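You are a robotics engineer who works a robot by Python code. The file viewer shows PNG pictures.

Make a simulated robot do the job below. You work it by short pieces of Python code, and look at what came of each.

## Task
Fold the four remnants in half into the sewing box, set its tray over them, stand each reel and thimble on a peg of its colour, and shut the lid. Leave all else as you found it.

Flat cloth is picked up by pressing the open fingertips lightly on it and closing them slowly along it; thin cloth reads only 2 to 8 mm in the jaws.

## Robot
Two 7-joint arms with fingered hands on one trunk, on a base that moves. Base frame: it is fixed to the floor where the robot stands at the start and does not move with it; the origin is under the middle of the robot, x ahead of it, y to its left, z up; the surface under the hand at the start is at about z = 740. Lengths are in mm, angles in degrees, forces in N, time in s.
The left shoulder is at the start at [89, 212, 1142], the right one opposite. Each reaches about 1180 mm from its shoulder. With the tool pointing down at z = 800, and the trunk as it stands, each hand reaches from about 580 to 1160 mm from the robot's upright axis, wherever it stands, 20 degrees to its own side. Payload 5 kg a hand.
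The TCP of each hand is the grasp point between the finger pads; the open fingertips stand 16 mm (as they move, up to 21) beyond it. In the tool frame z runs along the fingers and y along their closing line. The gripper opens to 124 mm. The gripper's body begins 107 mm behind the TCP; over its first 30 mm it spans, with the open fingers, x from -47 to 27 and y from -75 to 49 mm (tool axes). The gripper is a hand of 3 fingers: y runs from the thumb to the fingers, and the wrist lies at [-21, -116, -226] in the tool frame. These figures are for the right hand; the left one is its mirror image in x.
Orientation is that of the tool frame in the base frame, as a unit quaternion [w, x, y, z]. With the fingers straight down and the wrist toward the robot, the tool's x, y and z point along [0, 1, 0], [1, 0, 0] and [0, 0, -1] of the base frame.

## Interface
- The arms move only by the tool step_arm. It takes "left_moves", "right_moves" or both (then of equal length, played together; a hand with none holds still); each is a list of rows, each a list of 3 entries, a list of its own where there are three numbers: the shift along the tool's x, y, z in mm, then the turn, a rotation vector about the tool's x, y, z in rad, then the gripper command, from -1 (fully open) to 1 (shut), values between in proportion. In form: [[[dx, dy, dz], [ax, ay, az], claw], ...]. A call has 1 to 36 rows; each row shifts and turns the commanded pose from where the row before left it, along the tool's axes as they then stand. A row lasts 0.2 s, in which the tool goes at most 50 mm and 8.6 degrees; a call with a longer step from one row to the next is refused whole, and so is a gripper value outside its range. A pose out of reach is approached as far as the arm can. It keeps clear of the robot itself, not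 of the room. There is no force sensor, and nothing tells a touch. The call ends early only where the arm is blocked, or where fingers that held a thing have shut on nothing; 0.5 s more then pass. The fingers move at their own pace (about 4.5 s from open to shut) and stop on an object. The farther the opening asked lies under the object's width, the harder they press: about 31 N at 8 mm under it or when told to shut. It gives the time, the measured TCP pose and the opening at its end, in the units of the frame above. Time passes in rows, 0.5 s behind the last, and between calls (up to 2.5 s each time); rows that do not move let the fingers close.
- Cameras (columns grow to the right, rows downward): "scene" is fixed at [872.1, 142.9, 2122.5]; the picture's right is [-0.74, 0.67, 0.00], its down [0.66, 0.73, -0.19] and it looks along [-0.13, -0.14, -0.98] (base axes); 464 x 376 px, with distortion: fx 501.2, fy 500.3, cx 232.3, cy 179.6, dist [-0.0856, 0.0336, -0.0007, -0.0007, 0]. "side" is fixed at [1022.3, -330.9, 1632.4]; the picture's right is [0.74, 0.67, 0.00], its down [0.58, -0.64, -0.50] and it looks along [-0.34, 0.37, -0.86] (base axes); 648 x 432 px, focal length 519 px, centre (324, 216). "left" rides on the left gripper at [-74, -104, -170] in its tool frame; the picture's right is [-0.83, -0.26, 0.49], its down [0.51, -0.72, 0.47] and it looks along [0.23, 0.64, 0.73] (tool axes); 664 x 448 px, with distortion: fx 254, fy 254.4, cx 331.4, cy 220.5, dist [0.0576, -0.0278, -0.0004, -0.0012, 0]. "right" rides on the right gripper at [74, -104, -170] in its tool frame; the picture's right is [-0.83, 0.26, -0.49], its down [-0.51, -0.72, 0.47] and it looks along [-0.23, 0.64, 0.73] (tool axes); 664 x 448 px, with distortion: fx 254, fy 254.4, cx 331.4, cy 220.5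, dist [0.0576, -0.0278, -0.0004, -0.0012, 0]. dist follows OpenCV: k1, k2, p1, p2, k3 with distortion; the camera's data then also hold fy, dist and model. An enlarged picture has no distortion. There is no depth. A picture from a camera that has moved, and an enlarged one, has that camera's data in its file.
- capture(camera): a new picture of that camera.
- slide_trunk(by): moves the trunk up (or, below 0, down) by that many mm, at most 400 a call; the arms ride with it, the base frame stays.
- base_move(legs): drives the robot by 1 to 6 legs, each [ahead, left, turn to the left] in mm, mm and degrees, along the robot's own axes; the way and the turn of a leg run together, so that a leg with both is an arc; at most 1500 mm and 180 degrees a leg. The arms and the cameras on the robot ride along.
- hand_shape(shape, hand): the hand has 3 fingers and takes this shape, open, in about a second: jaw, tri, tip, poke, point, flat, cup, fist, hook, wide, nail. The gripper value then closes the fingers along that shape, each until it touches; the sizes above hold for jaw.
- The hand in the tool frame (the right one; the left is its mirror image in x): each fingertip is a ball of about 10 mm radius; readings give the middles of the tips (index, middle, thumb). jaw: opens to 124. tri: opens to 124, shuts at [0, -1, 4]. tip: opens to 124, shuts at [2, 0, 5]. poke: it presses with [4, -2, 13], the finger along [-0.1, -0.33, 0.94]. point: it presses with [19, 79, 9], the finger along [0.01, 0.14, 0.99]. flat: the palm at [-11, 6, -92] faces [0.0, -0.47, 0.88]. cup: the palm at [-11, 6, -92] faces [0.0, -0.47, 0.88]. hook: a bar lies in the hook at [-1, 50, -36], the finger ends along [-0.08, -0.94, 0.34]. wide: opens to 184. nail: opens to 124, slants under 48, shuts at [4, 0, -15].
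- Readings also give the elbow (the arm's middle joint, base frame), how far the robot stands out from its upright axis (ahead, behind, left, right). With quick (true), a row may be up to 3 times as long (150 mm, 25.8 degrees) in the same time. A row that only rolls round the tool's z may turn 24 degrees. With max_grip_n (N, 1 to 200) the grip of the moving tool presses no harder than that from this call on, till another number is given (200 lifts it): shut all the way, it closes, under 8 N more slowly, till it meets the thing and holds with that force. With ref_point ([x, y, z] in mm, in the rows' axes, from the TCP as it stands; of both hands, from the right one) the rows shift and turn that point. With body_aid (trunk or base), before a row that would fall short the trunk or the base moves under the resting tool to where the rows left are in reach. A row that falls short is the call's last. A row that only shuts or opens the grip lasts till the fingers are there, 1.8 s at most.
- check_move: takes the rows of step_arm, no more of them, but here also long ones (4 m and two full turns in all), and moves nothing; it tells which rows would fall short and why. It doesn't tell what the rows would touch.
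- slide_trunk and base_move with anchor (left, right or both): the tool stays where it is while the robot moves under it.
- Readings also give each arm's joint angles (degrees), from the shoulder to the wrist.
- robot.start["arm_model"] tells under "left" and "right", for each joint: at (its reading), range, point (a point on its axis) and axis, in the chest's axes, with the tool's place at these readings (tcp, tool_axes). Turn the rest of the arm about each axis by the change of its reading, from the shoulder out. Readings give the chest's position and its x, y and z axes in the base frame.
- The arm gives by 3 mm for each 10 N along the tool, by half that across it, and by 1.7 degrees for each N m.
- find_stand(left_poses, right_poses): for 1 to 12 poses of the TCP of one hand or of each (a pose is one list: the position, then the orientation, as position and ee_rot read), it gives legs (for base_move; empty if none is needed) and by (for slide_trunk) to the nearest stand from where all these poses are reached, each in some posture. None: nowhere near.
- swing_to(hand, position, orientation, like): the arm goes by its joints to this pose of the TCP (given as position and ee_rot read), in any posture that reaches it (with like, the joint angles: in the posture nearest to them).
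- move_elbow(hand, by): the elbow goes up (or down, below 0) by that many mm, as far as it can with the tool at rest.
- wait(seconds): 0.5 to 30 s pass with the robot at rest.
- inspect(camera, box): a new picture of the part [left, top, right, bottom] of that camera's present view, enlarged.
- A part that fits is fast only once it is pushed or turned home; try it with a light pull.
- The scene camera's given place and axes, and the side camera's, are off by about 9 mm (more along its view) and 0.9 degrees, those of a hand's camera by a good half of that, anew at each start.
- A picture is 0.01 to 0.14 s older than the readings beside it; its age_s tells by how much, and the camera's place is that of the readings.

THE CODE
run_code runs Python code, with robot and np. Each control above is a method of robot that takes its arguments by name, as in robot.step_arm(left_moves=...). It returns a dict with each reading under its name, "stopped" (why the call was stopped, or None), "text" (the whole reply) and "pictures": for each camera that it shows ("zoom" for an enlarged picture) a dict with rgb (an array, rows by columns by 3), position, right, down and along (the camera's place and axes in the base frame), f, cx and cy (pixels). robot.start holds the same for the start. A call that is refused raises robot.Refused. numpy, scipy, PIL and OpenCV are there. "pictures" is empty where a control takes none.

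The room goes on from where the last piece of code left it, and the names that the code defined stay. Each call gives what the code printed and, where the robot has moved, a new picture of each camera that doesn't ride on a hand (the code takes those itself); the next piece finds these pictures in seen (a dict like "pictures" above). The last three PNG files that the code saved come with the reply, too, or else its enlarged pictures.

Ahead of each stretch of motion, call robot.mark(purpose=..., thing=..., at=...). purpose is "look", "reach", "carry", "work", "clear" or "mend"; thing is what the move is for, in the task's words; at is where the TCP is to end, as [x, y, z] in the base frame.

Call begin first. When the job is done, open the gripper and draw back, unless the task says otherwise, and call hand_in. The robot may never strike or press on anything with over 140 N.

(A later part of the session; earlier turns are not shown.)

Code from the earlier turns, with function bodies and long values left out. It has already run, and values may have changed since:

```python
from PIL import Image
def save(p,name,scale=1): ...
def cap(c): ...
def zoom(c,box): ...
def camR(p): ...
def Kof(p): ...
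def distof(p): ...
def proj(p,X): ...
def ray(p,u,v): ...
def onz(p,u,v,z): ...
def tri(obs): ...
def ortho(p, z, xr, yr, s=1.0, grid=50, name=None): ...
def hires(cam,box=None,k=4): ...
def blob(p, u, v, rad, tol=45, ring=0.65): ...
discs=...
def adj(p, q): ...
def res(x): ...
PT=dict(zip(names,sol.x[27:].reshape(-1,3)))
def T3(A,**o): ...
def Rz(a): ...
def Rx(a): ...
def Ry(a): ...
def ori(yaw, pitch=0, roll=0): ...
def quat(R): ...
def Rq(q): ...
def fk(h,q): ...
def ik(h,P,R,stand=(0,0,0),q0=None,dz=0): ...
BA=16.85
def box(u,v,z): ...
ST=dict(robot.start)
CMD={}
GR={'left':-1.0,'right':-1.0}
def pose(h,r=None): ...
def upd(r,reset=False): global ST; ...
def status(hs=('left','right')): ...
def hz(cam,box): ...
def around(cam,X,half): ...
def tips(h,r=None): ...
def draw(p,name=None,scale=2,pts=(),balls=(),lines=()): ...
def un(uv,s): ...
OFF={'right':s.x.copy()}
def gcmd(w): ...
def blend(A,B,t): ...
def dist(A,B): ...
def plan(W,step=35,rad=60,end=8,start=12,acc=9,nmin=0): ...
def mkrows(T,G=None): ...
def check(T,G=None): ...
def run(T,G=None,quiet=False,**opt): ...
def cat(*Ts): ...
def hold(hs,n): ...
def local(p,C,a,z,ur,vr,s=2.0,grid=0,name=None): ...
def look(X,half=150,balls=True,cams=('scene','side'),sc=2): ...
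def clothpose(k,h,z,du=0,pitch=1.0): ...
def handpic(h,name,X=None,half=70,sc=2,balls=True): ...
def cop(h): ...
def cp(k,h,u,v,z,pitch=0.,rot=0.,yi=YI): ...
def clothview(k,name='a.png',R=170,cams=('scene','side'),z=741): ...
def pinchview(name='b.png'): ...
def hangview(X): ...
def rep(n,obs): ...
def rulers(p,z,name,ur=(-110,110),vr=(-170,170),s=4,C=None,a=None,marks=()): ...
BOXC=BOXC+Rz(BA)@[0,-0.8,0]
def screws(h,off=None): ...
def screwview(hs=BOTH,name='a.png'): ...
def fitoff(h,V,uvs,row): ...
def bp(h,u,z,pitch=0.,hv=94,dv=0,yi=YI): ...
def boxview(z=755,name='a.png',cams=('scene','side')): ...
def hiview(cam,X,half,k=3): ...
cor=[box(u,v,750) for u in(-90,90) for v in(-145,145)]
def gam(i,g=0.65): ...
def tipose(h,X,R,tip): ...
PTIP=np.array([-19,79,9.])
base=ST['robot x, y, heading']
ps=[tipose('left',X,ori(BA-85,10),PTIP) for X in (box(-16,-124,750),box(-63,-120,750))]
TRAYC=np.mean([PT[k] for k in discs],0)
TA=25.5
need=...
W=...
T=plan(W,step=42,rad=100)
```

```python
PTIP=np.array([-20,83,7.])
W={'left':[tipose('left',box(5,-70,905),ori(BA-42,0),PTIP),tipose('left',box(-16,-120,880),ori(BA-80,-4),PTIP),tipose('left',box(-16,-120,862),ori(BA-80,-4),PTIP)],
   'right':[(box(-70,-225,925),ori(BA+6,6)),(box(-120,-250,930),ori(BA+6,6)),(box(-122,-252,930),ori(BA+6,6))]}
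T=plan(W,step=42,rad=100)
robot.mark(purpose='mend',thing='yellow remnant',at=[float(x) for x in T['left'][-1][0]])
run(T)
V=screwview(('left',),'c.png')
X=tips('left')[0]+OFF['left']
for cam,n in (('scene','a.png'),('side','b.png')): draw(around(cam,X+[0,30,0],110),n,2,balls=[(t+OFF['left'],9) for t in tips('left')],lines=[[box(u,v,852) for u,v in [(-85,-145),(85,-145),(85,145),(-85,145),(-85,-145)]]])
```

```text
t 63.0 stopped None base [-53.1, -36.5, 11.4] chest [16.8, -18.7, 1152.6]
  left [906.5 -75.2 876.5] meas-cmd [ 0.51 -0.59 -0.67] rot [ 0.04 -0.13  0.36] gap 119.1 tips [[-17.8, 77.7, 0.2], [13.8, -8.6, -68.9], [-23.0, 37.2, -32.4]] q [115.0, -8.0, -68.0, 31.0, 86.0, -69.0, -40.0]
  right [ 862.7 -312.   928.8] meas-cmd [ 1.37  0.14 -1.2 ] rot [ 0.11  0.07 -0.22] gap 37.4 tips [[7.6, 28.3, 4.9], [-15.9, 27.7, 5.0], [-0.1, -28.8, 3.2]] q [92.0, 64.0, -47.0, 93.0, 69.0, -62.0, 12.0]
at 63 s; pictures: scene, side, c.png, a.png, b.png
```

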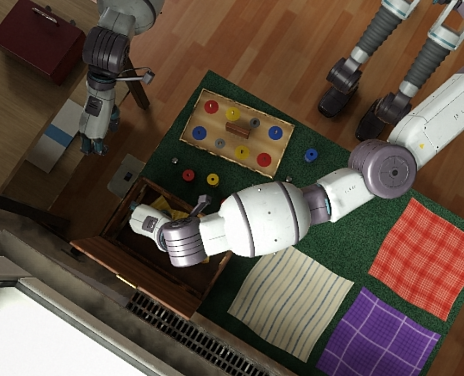

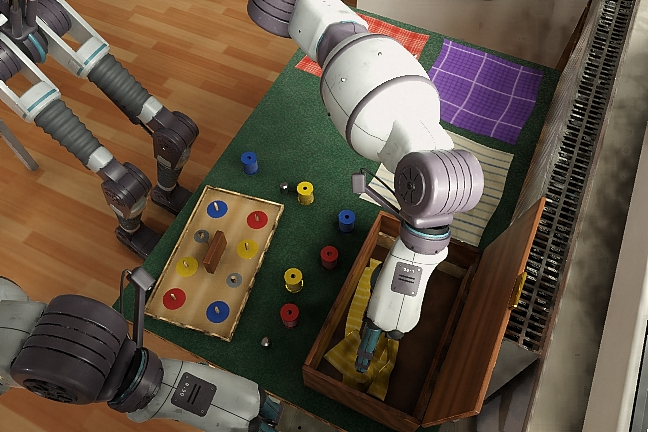

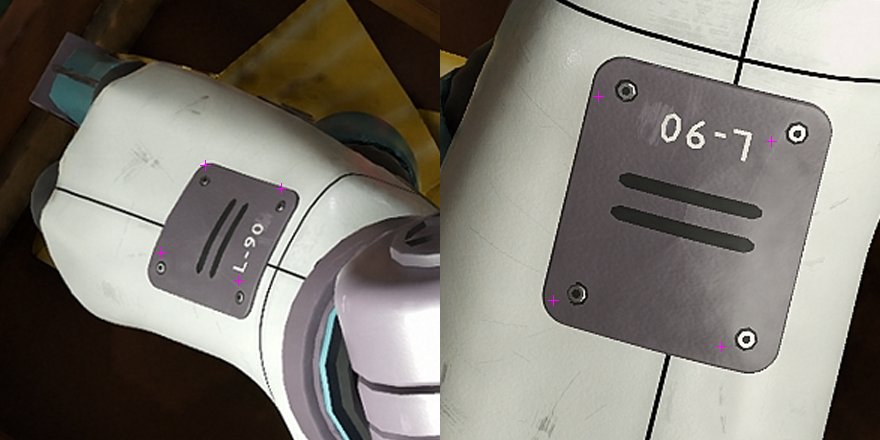

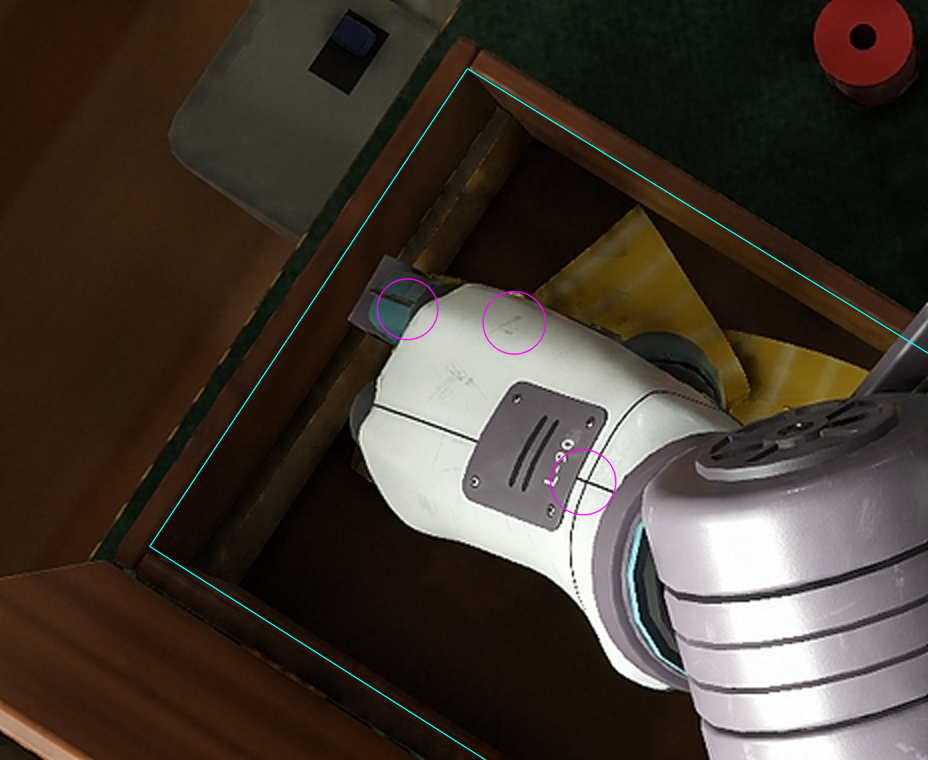

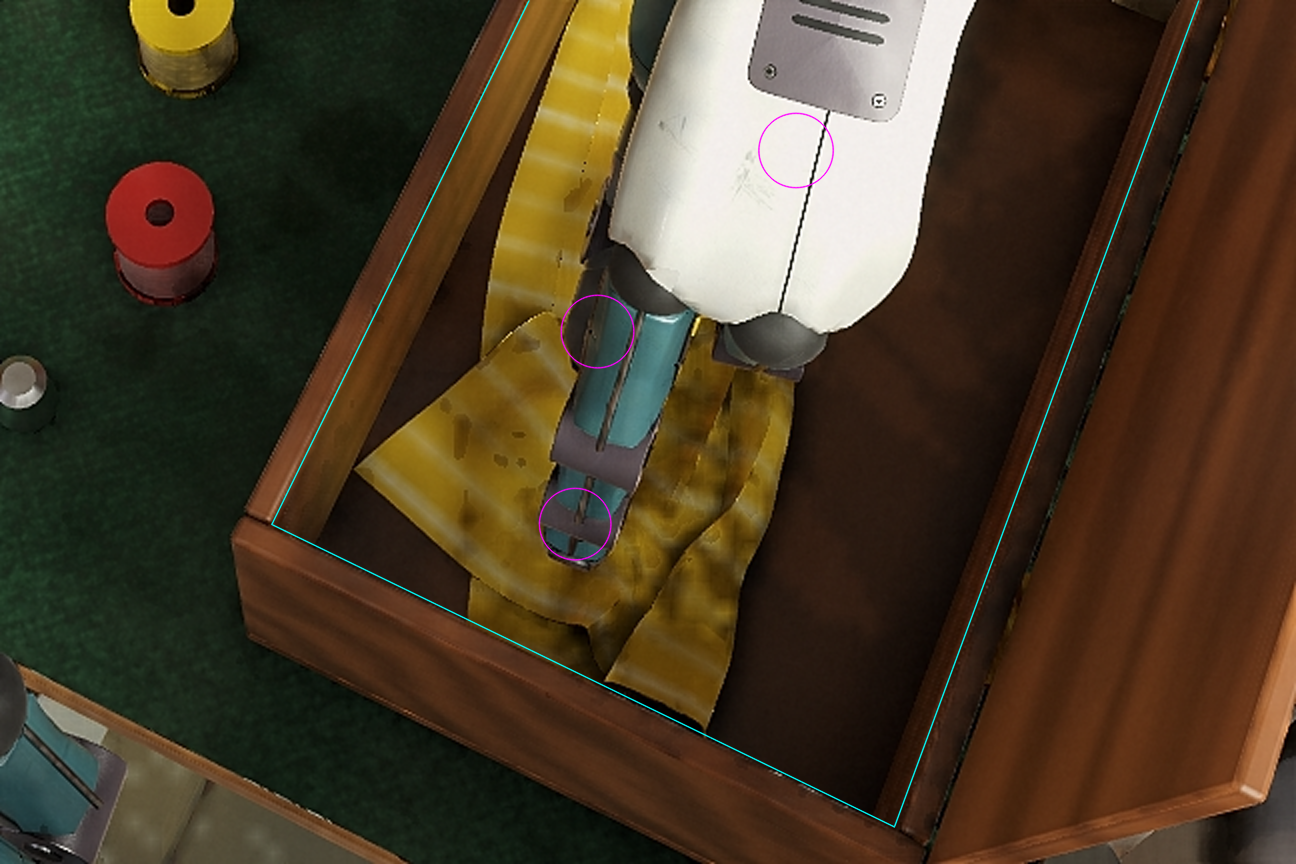

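```python
o2=fitoff('left',V,{'scene':{0:(240,297),1:(281,206),2:(205,181),3:(161,268)},'side':{0:(797,132),1:(626,90),2:(577,293),3:(745,339)}},0)
PTIP=np.array([-18,79,9.])
W={'left':[tipose('left',box(-18,-122,790),ori(BA-80,-5),PTIP),tipose('left',box(-18,-124,756),ori(BA-80,-5),PTIP)]}
T=plan(W,step=22,end=4)
robot.mark(purpose='mend',thing='yellow remnant',at=[float(x) for x in T['left'][-1][0]])
run(T); cop('left')
X=tips('left')[0]+OFF['left']
for cam,n in (('scene','a.png'),('side','b.png'),('right','c.png')): Image.fromarray(gam(draw(around(cam,X,60),None,2,balls=[(t+OFF['left'],9) for t in tips('left')]))).save(n)
Image.fromarray(gam(draw(around('left',X,60),None,2))).save('c.png')
```

```text
left [ 1.37  5.18 -2.09] 1.8018959454374226
t 64.9 stopped None base [-53.1, -36.5, 11.4] chest [16.8, -18.6, 1152.6]
  left [906.1 -84.2 773.5] meas-cmd [ 0.66 -0.36 -0.75] rot [ 0.09 -0.1  -0.23] gap 119.1 tips [[-17.8, 77.7, 0.2], [13.8, -8.6, -68.9], [-23.0, 37.2, -32.4]] q [112.0, -14.0, -79.0, 19.0, 97.0, -62.0, -49.0]
left F~ -2.5 turn in tool axes [0.03 0.15 0.22] centre of pressure y~ -20
at 65 s; pictures: scene, side, a.png, b.png, c.png
```

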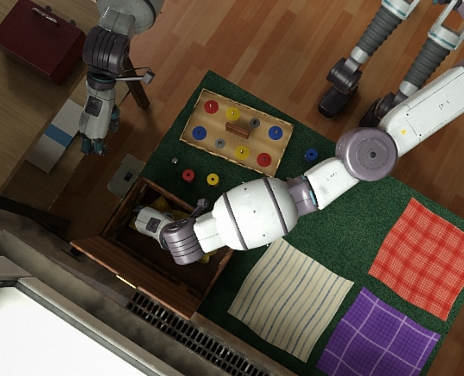

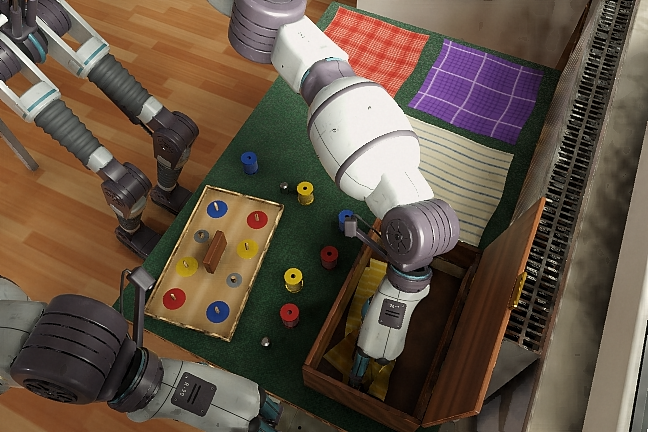

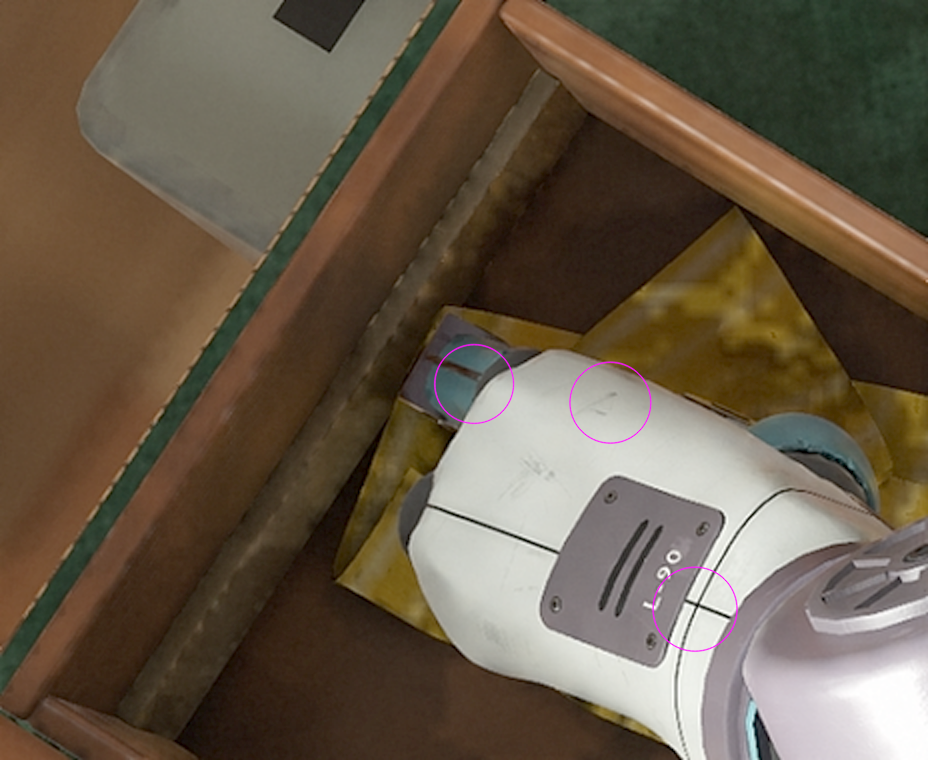

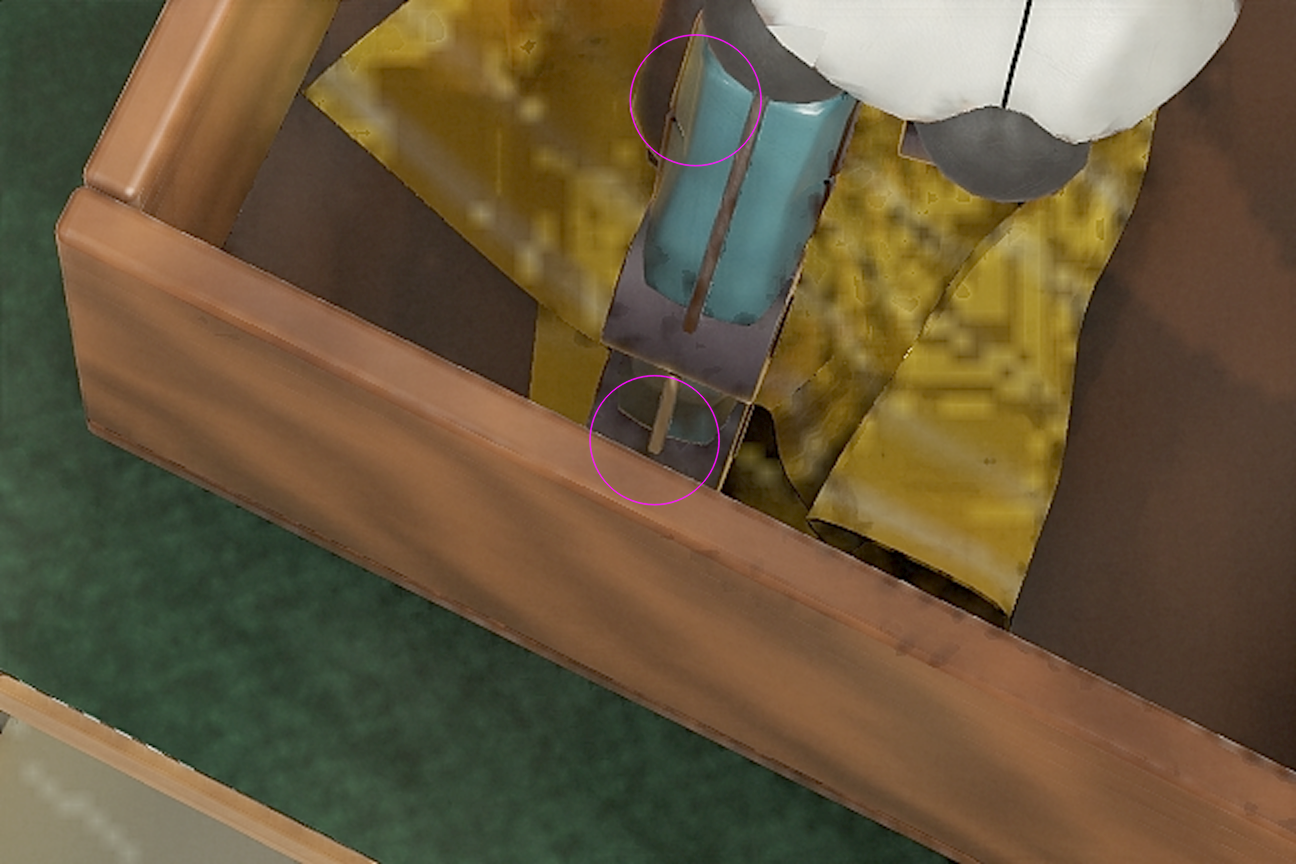

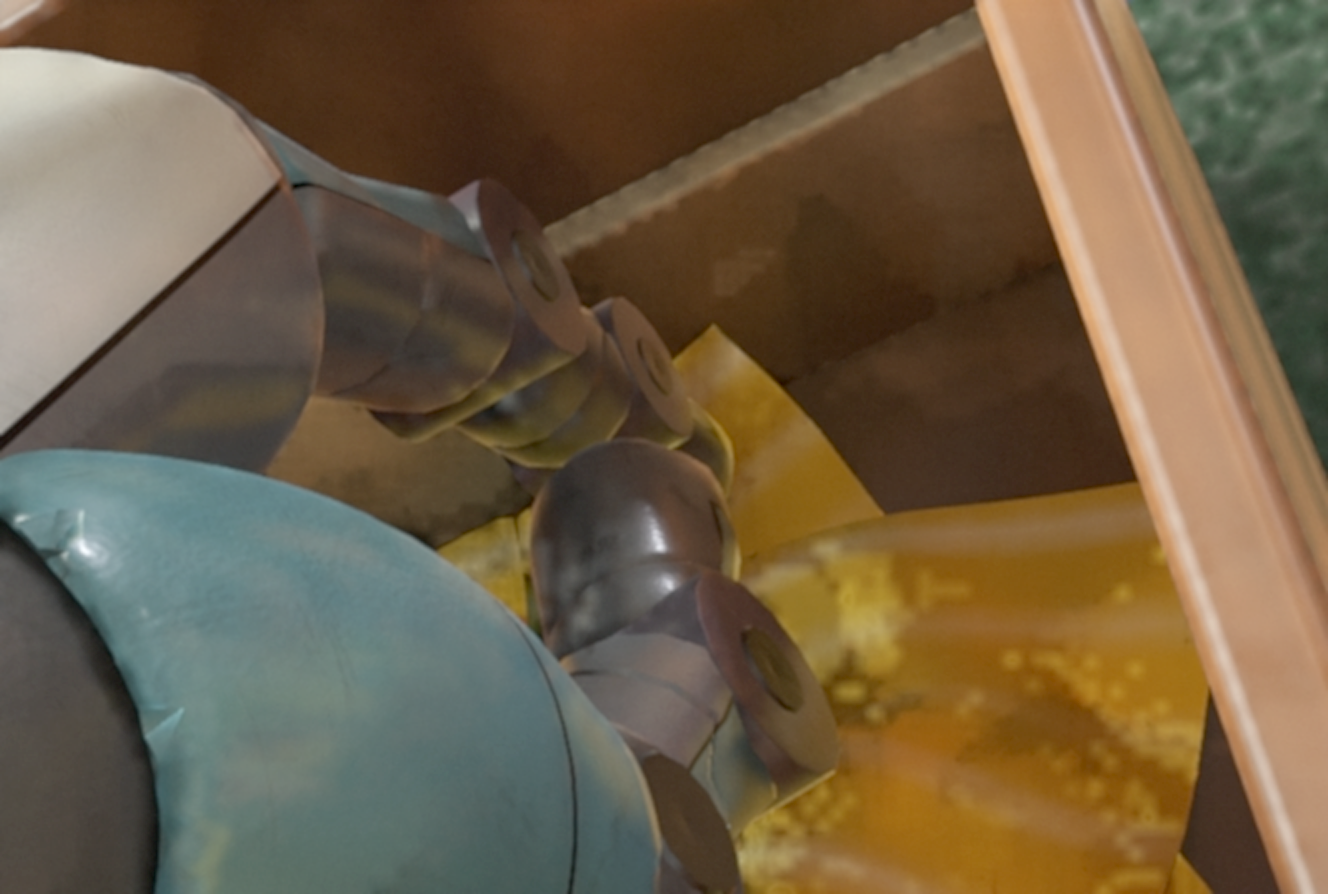

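```python
robot.mark(purpose='mend',thing='yellow remnant',at=[float(x) for x in tipose('left',box(-64,-121,747),ori(BA-90,-5),PTIP)[0]])
run({'left':[tipose('left',box(-19,-124,z),ori(BA-80,-5),PTIP) for z in (752,749,747.5)]}); cop('left')
if pose('left')[0][2]-CMD['left'][0][2]>-0.1:
    run(plan({'left':[tipose('left',box(-64,-121,747.3),ori(BA-90,-5),PTIP)]},step=7,start=4,end=3,acc=3)); cop('left')
X=tips('left')[0]+OFF['left']
for cam,n in (('scene','a.png'),('side','b.png')): Image.fromarray(gam(draw(around(cam,X+[20,20,0],80),None,2))).save(n)
Image.fromarray(gam(draw(around('left',X,80),None,2))).save('c.png')
```

```text
t 66.0 stopped None base [-53.1, -36.5, 11.4] chest [15.9, -18.7, 1152.7]
  left [906.4 -84.3 767.9] meas-cmd [ 1.92 -0.17  2.15] rot [-0.58 -0.26 -0.22] gap 0.0 tips [[-18.5, 77.1, -0.4], [13.8, -8.6, -68.9], [-23.0, 37.2, -32.4]] q [112.0, -14.0, -78.0, 19.0, 98.0, -61.0, -50.0]
left F~ 7.2 turn in tool axes [-0.63 -0.01  0.22] centre of pressure y~ 52
t 68.2 stopped None base [-53.1, -36.5, 11.4] chest [16.2, -18.7, 1152.6]
  left [875.8 -92.4 767.5] meas-cmd [ 1.49 -0.24  1.95] rot [-0.64 -0.5   0.29] gap 119.1 tips [[-18.5, 77.1, -0.4], [13.8, -8.6, -68.9], [-23.0, 37.2, -32.4]] q [110.0, -8.0, -78.0, 31.0, 97.0, -64.0, -52.0]
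left F~ 6.5 turn in tool axes [-0.75  0.27 -0.31] centre of pressure y~ 68
at 68 s; pictures: scene, side, a.png, b.png, c.png
```

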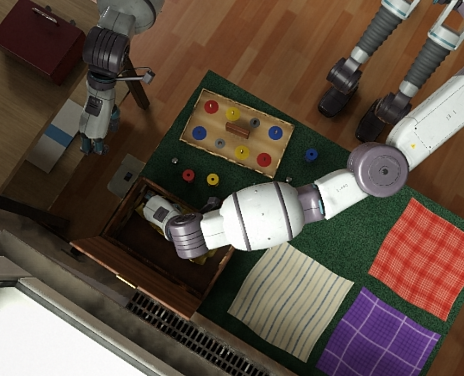

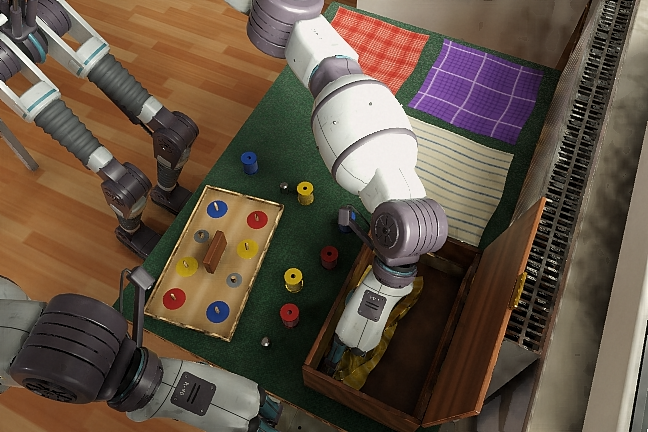

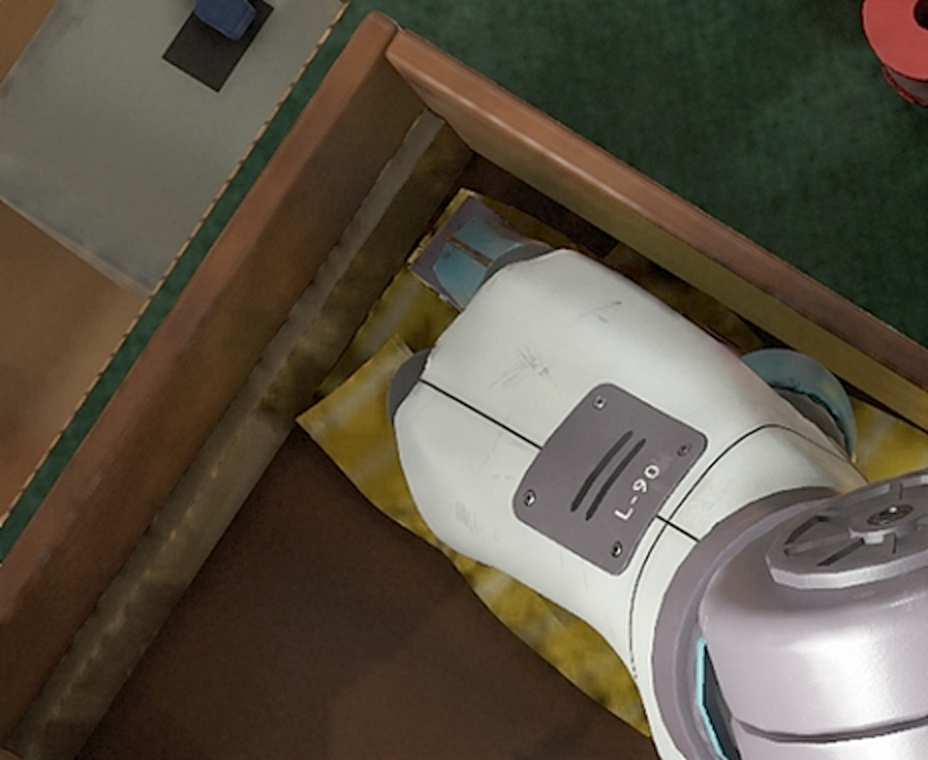

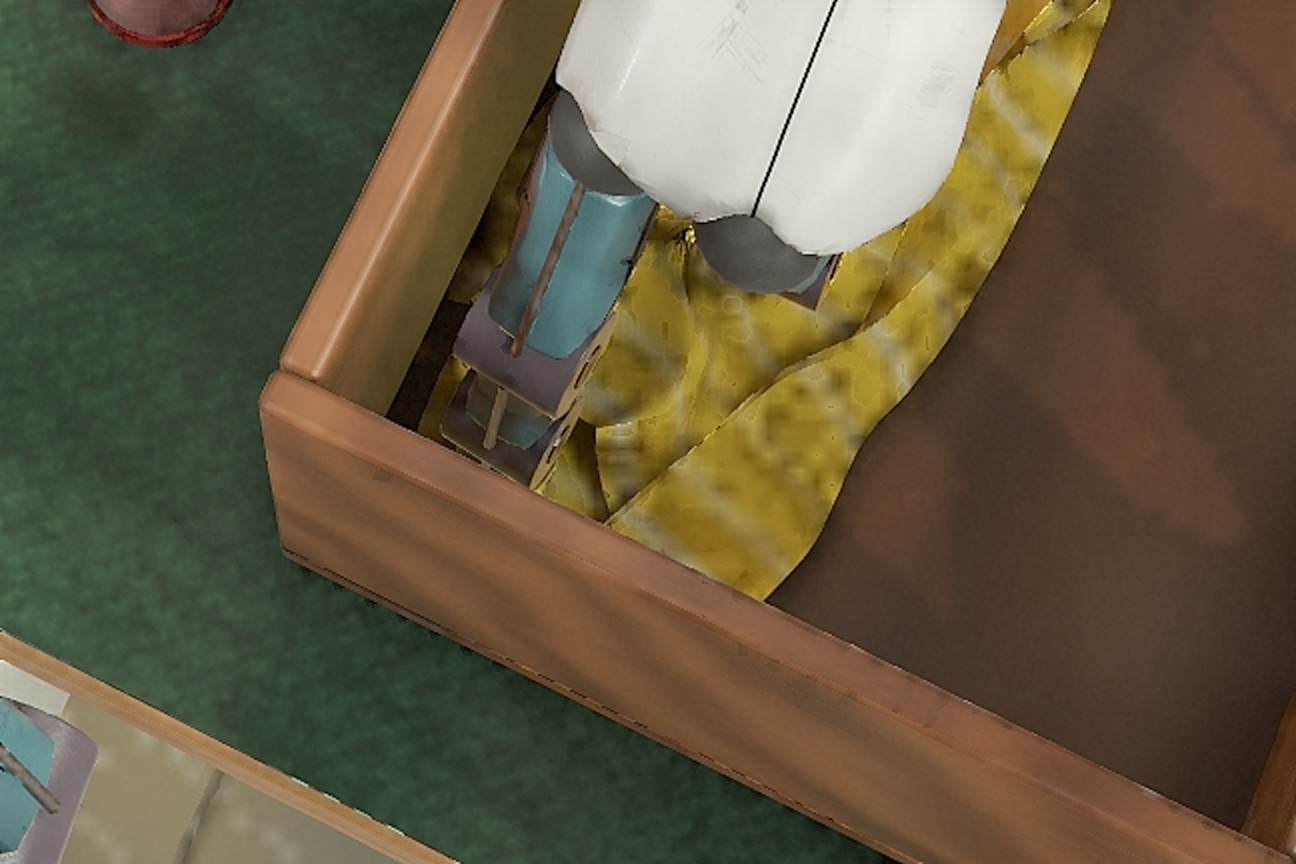

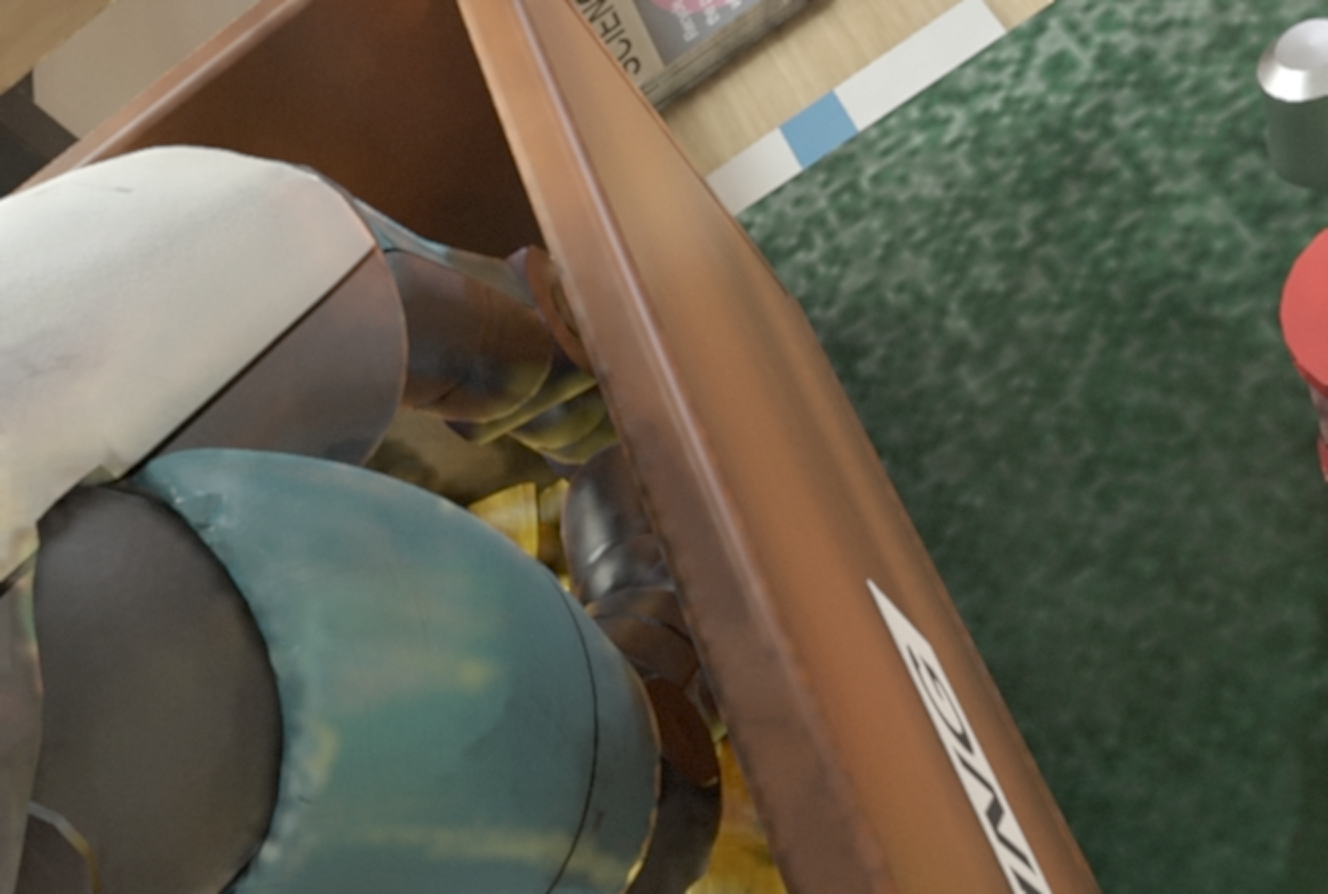

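```python
W={'left':[tipose('left',box(-60,-119,790),ori(BA-89,-5),PTIP),tipose('left',box(-10,-60,880),ori(BA-60,-3),PTIP),tipose('left',box(-10,20,900),ori(BA-30,0),PTIP)]}
T=plan(W,step=35,rad=30)
robot.mark(purpose='mend',thing='yellow remnant',at=[float(x) for x in T['left'][-1][0]])
run(T)
def boxhi(cams=('scene','side','left','right'),z=751,ur=(-95,95),k=4,s=4):
    out={n:hiview(n,cor,0,k) for n in cams}
    ims=[gam(local(out[n],BOXC,BA,z,ur,(-150,150),s,grid=25)) for n in cams]
    for i,nm in zip(range(0,len(ims),2),'ab'): Image.fromarray(np.vstack(ims[i:i+2])).save(nm+'.png')
    return out
HV_=boxhi()
```

```text
t 71.5 stopped None base [-53.1, -36.5, 11.4] chest [16.5, -18.8, 1153.2]
  left [818.  14. 911.] meas-cmd [ 0.35 -0.15 -0.4 ] rot [-0.14  0.18  0.08] gap 0.0 tips [[-20.0, 77.5, 0.6], [13.8, -8.6, -68.9], [-23.0, 37.2, -32.4]] q [124.0, 18.0, -92.0, 84.0, 64.0, -62.0, 48.0]
at 72 s; pictures: scene, side, a.png, b.png
```

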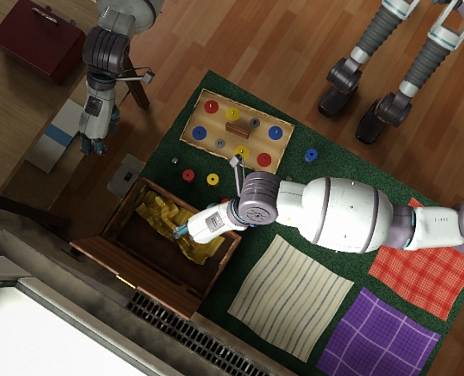

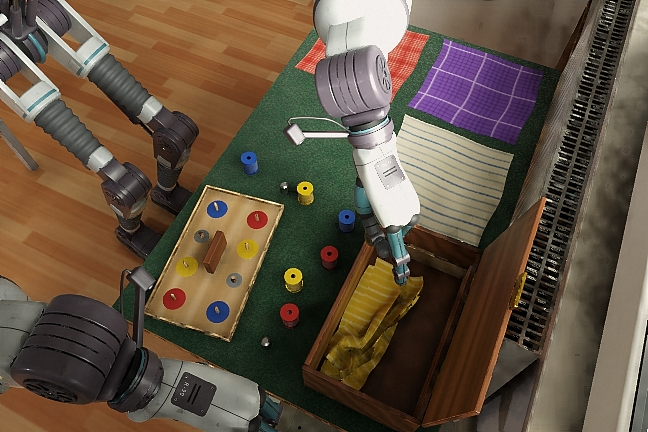

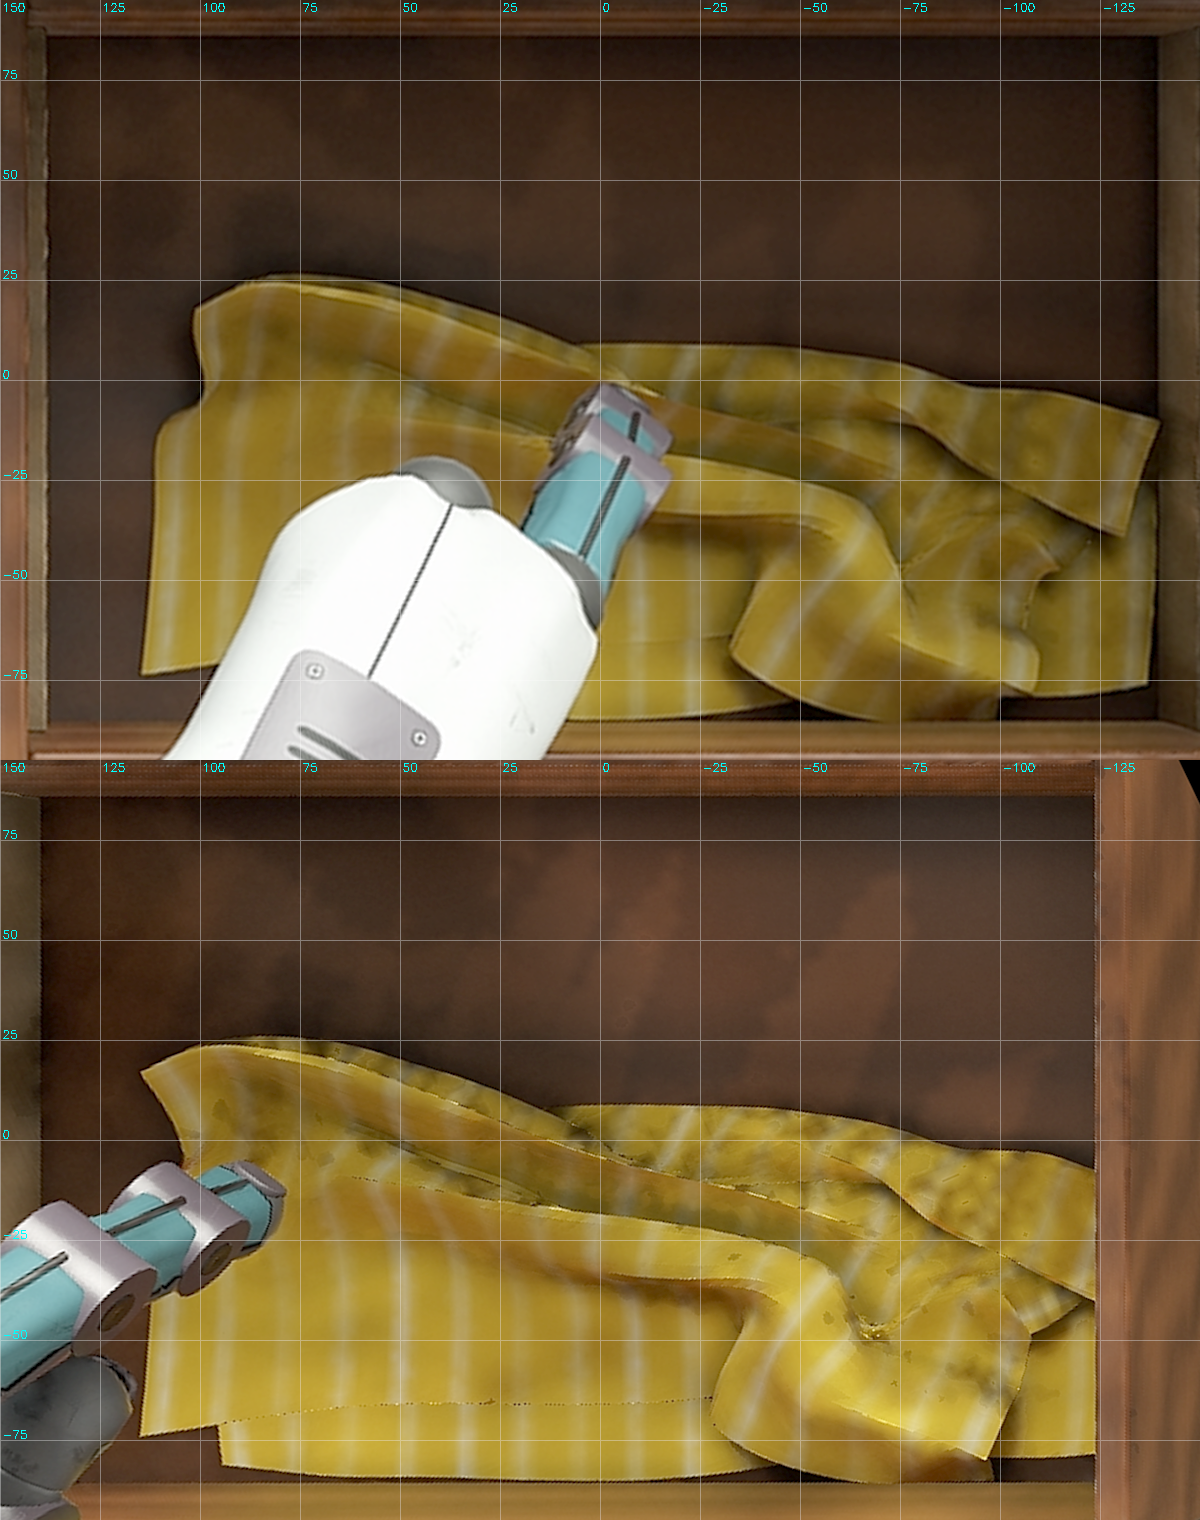

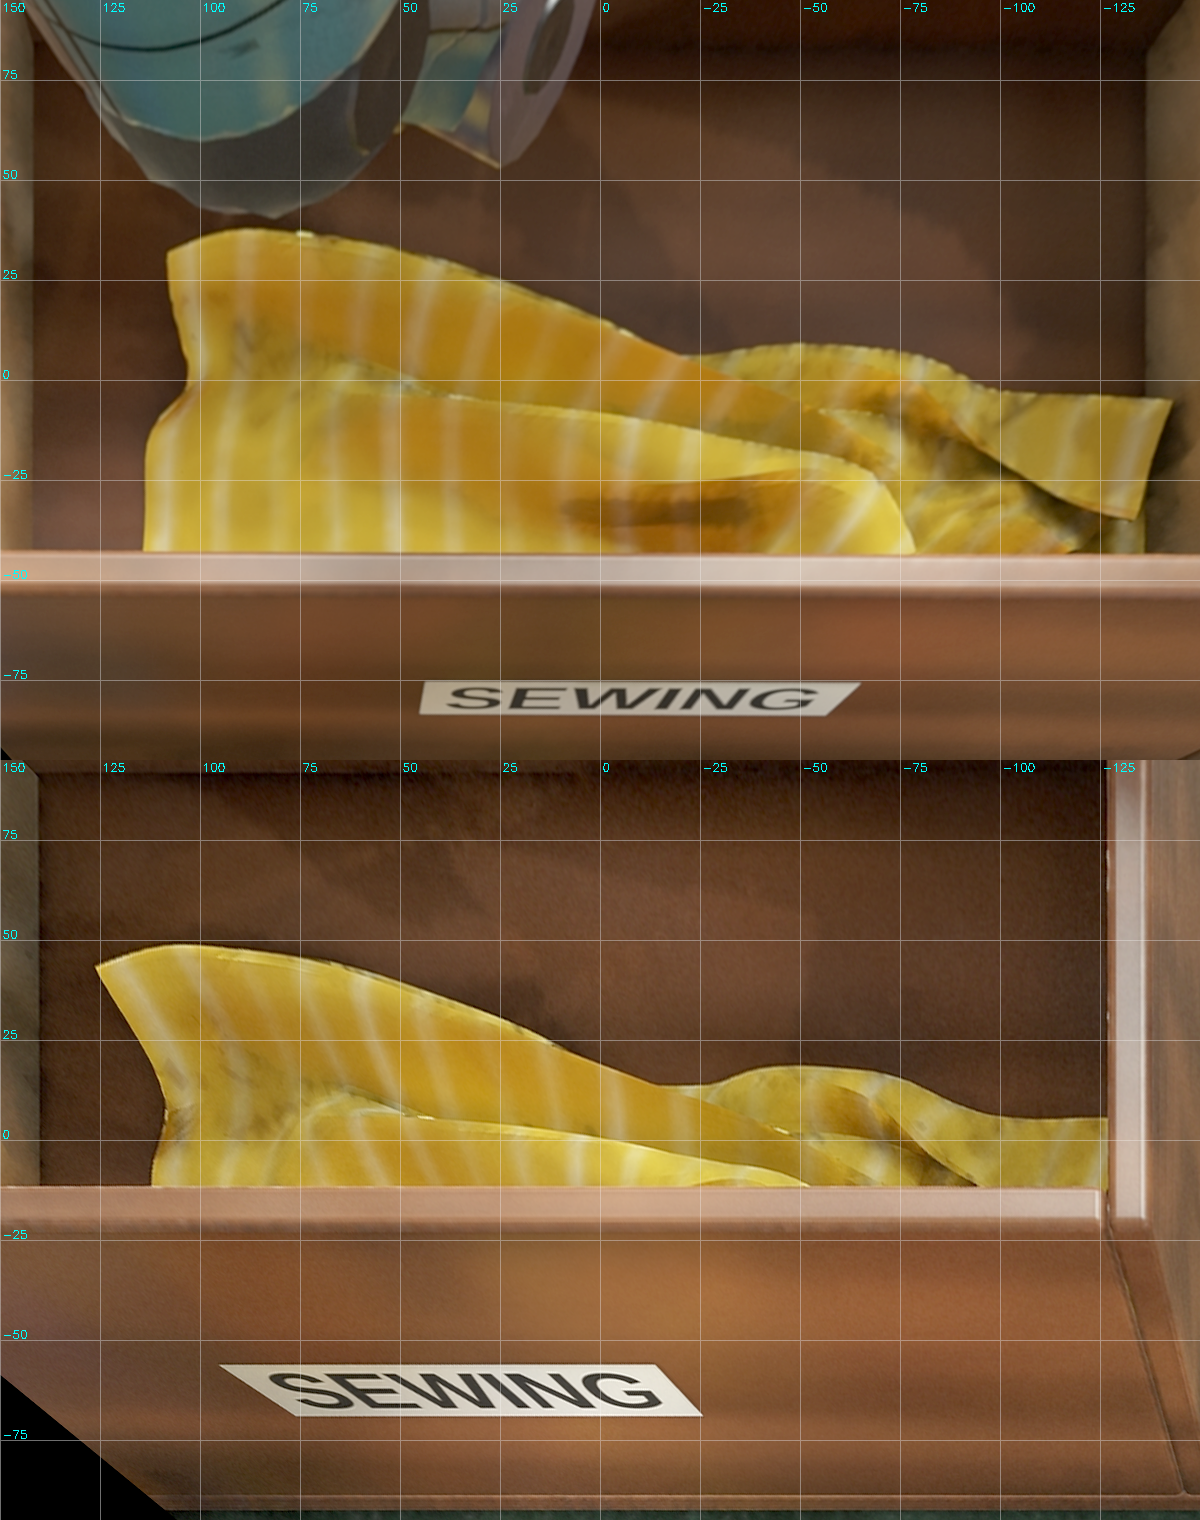

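```python
robot.mark(purpose='mend',thing='yellow remnant',at=[float(x) for x in box(-48,-56,770)])
upd(robot.hand_shape(shape='jaw',hand='left')); GR['left']=-1.0
def wp(h,X,R): return np.array(X,float)-OFF[h],R
W={'left':[wp('left',box(-46,-50,890),ori(BA-88,0)),wp('left',box(-48,-56,800),ori(BA-90,0))]}
T=plan(W,step=30,rad=35,nmin=16); check(T)
run(T,gcmd(56))
X=pose('left')[0]
for cam,n in (('scene','a.png'),('side','b.png')): Image.fromarray(gam(draw(around(cam,X,90),None,2,balls=[(t+OFF['left'],9) for t in tips('left')]))).save(n)
Image.fromarray(gam(draw(around('left',X+[0,0,-30],70),None,2))).save('c.png')
```

```text
17 rows: every row is in reach
left fingertips at the last pose, as now bent (base frame): [[889.0, -173.0, 796.0], [911.0, -166.0, 796.0], [856.0, -39.0, 798.0]]
t 76.3 stopped None base [-53.1, -36.5, 11.4] chest [17.0, -18.9, 1151.7]
  left [ 876.3 -105.   800.9] meas-cmd [ 0.16  0.1  -1.5 ] rot [ 0.23  0.03 -0.17] gap 55.9 tips [[-8.1, 37.6, 4.8], [15.6, 38.4, 5.1], [0.3, -39.2, 3.9]] q [113.0, -6.0, -82.0, 36.0, 105.0, -61.0, -52.0]
at 76 s; pictures: scene, side, a.png, b.png, c.png
```

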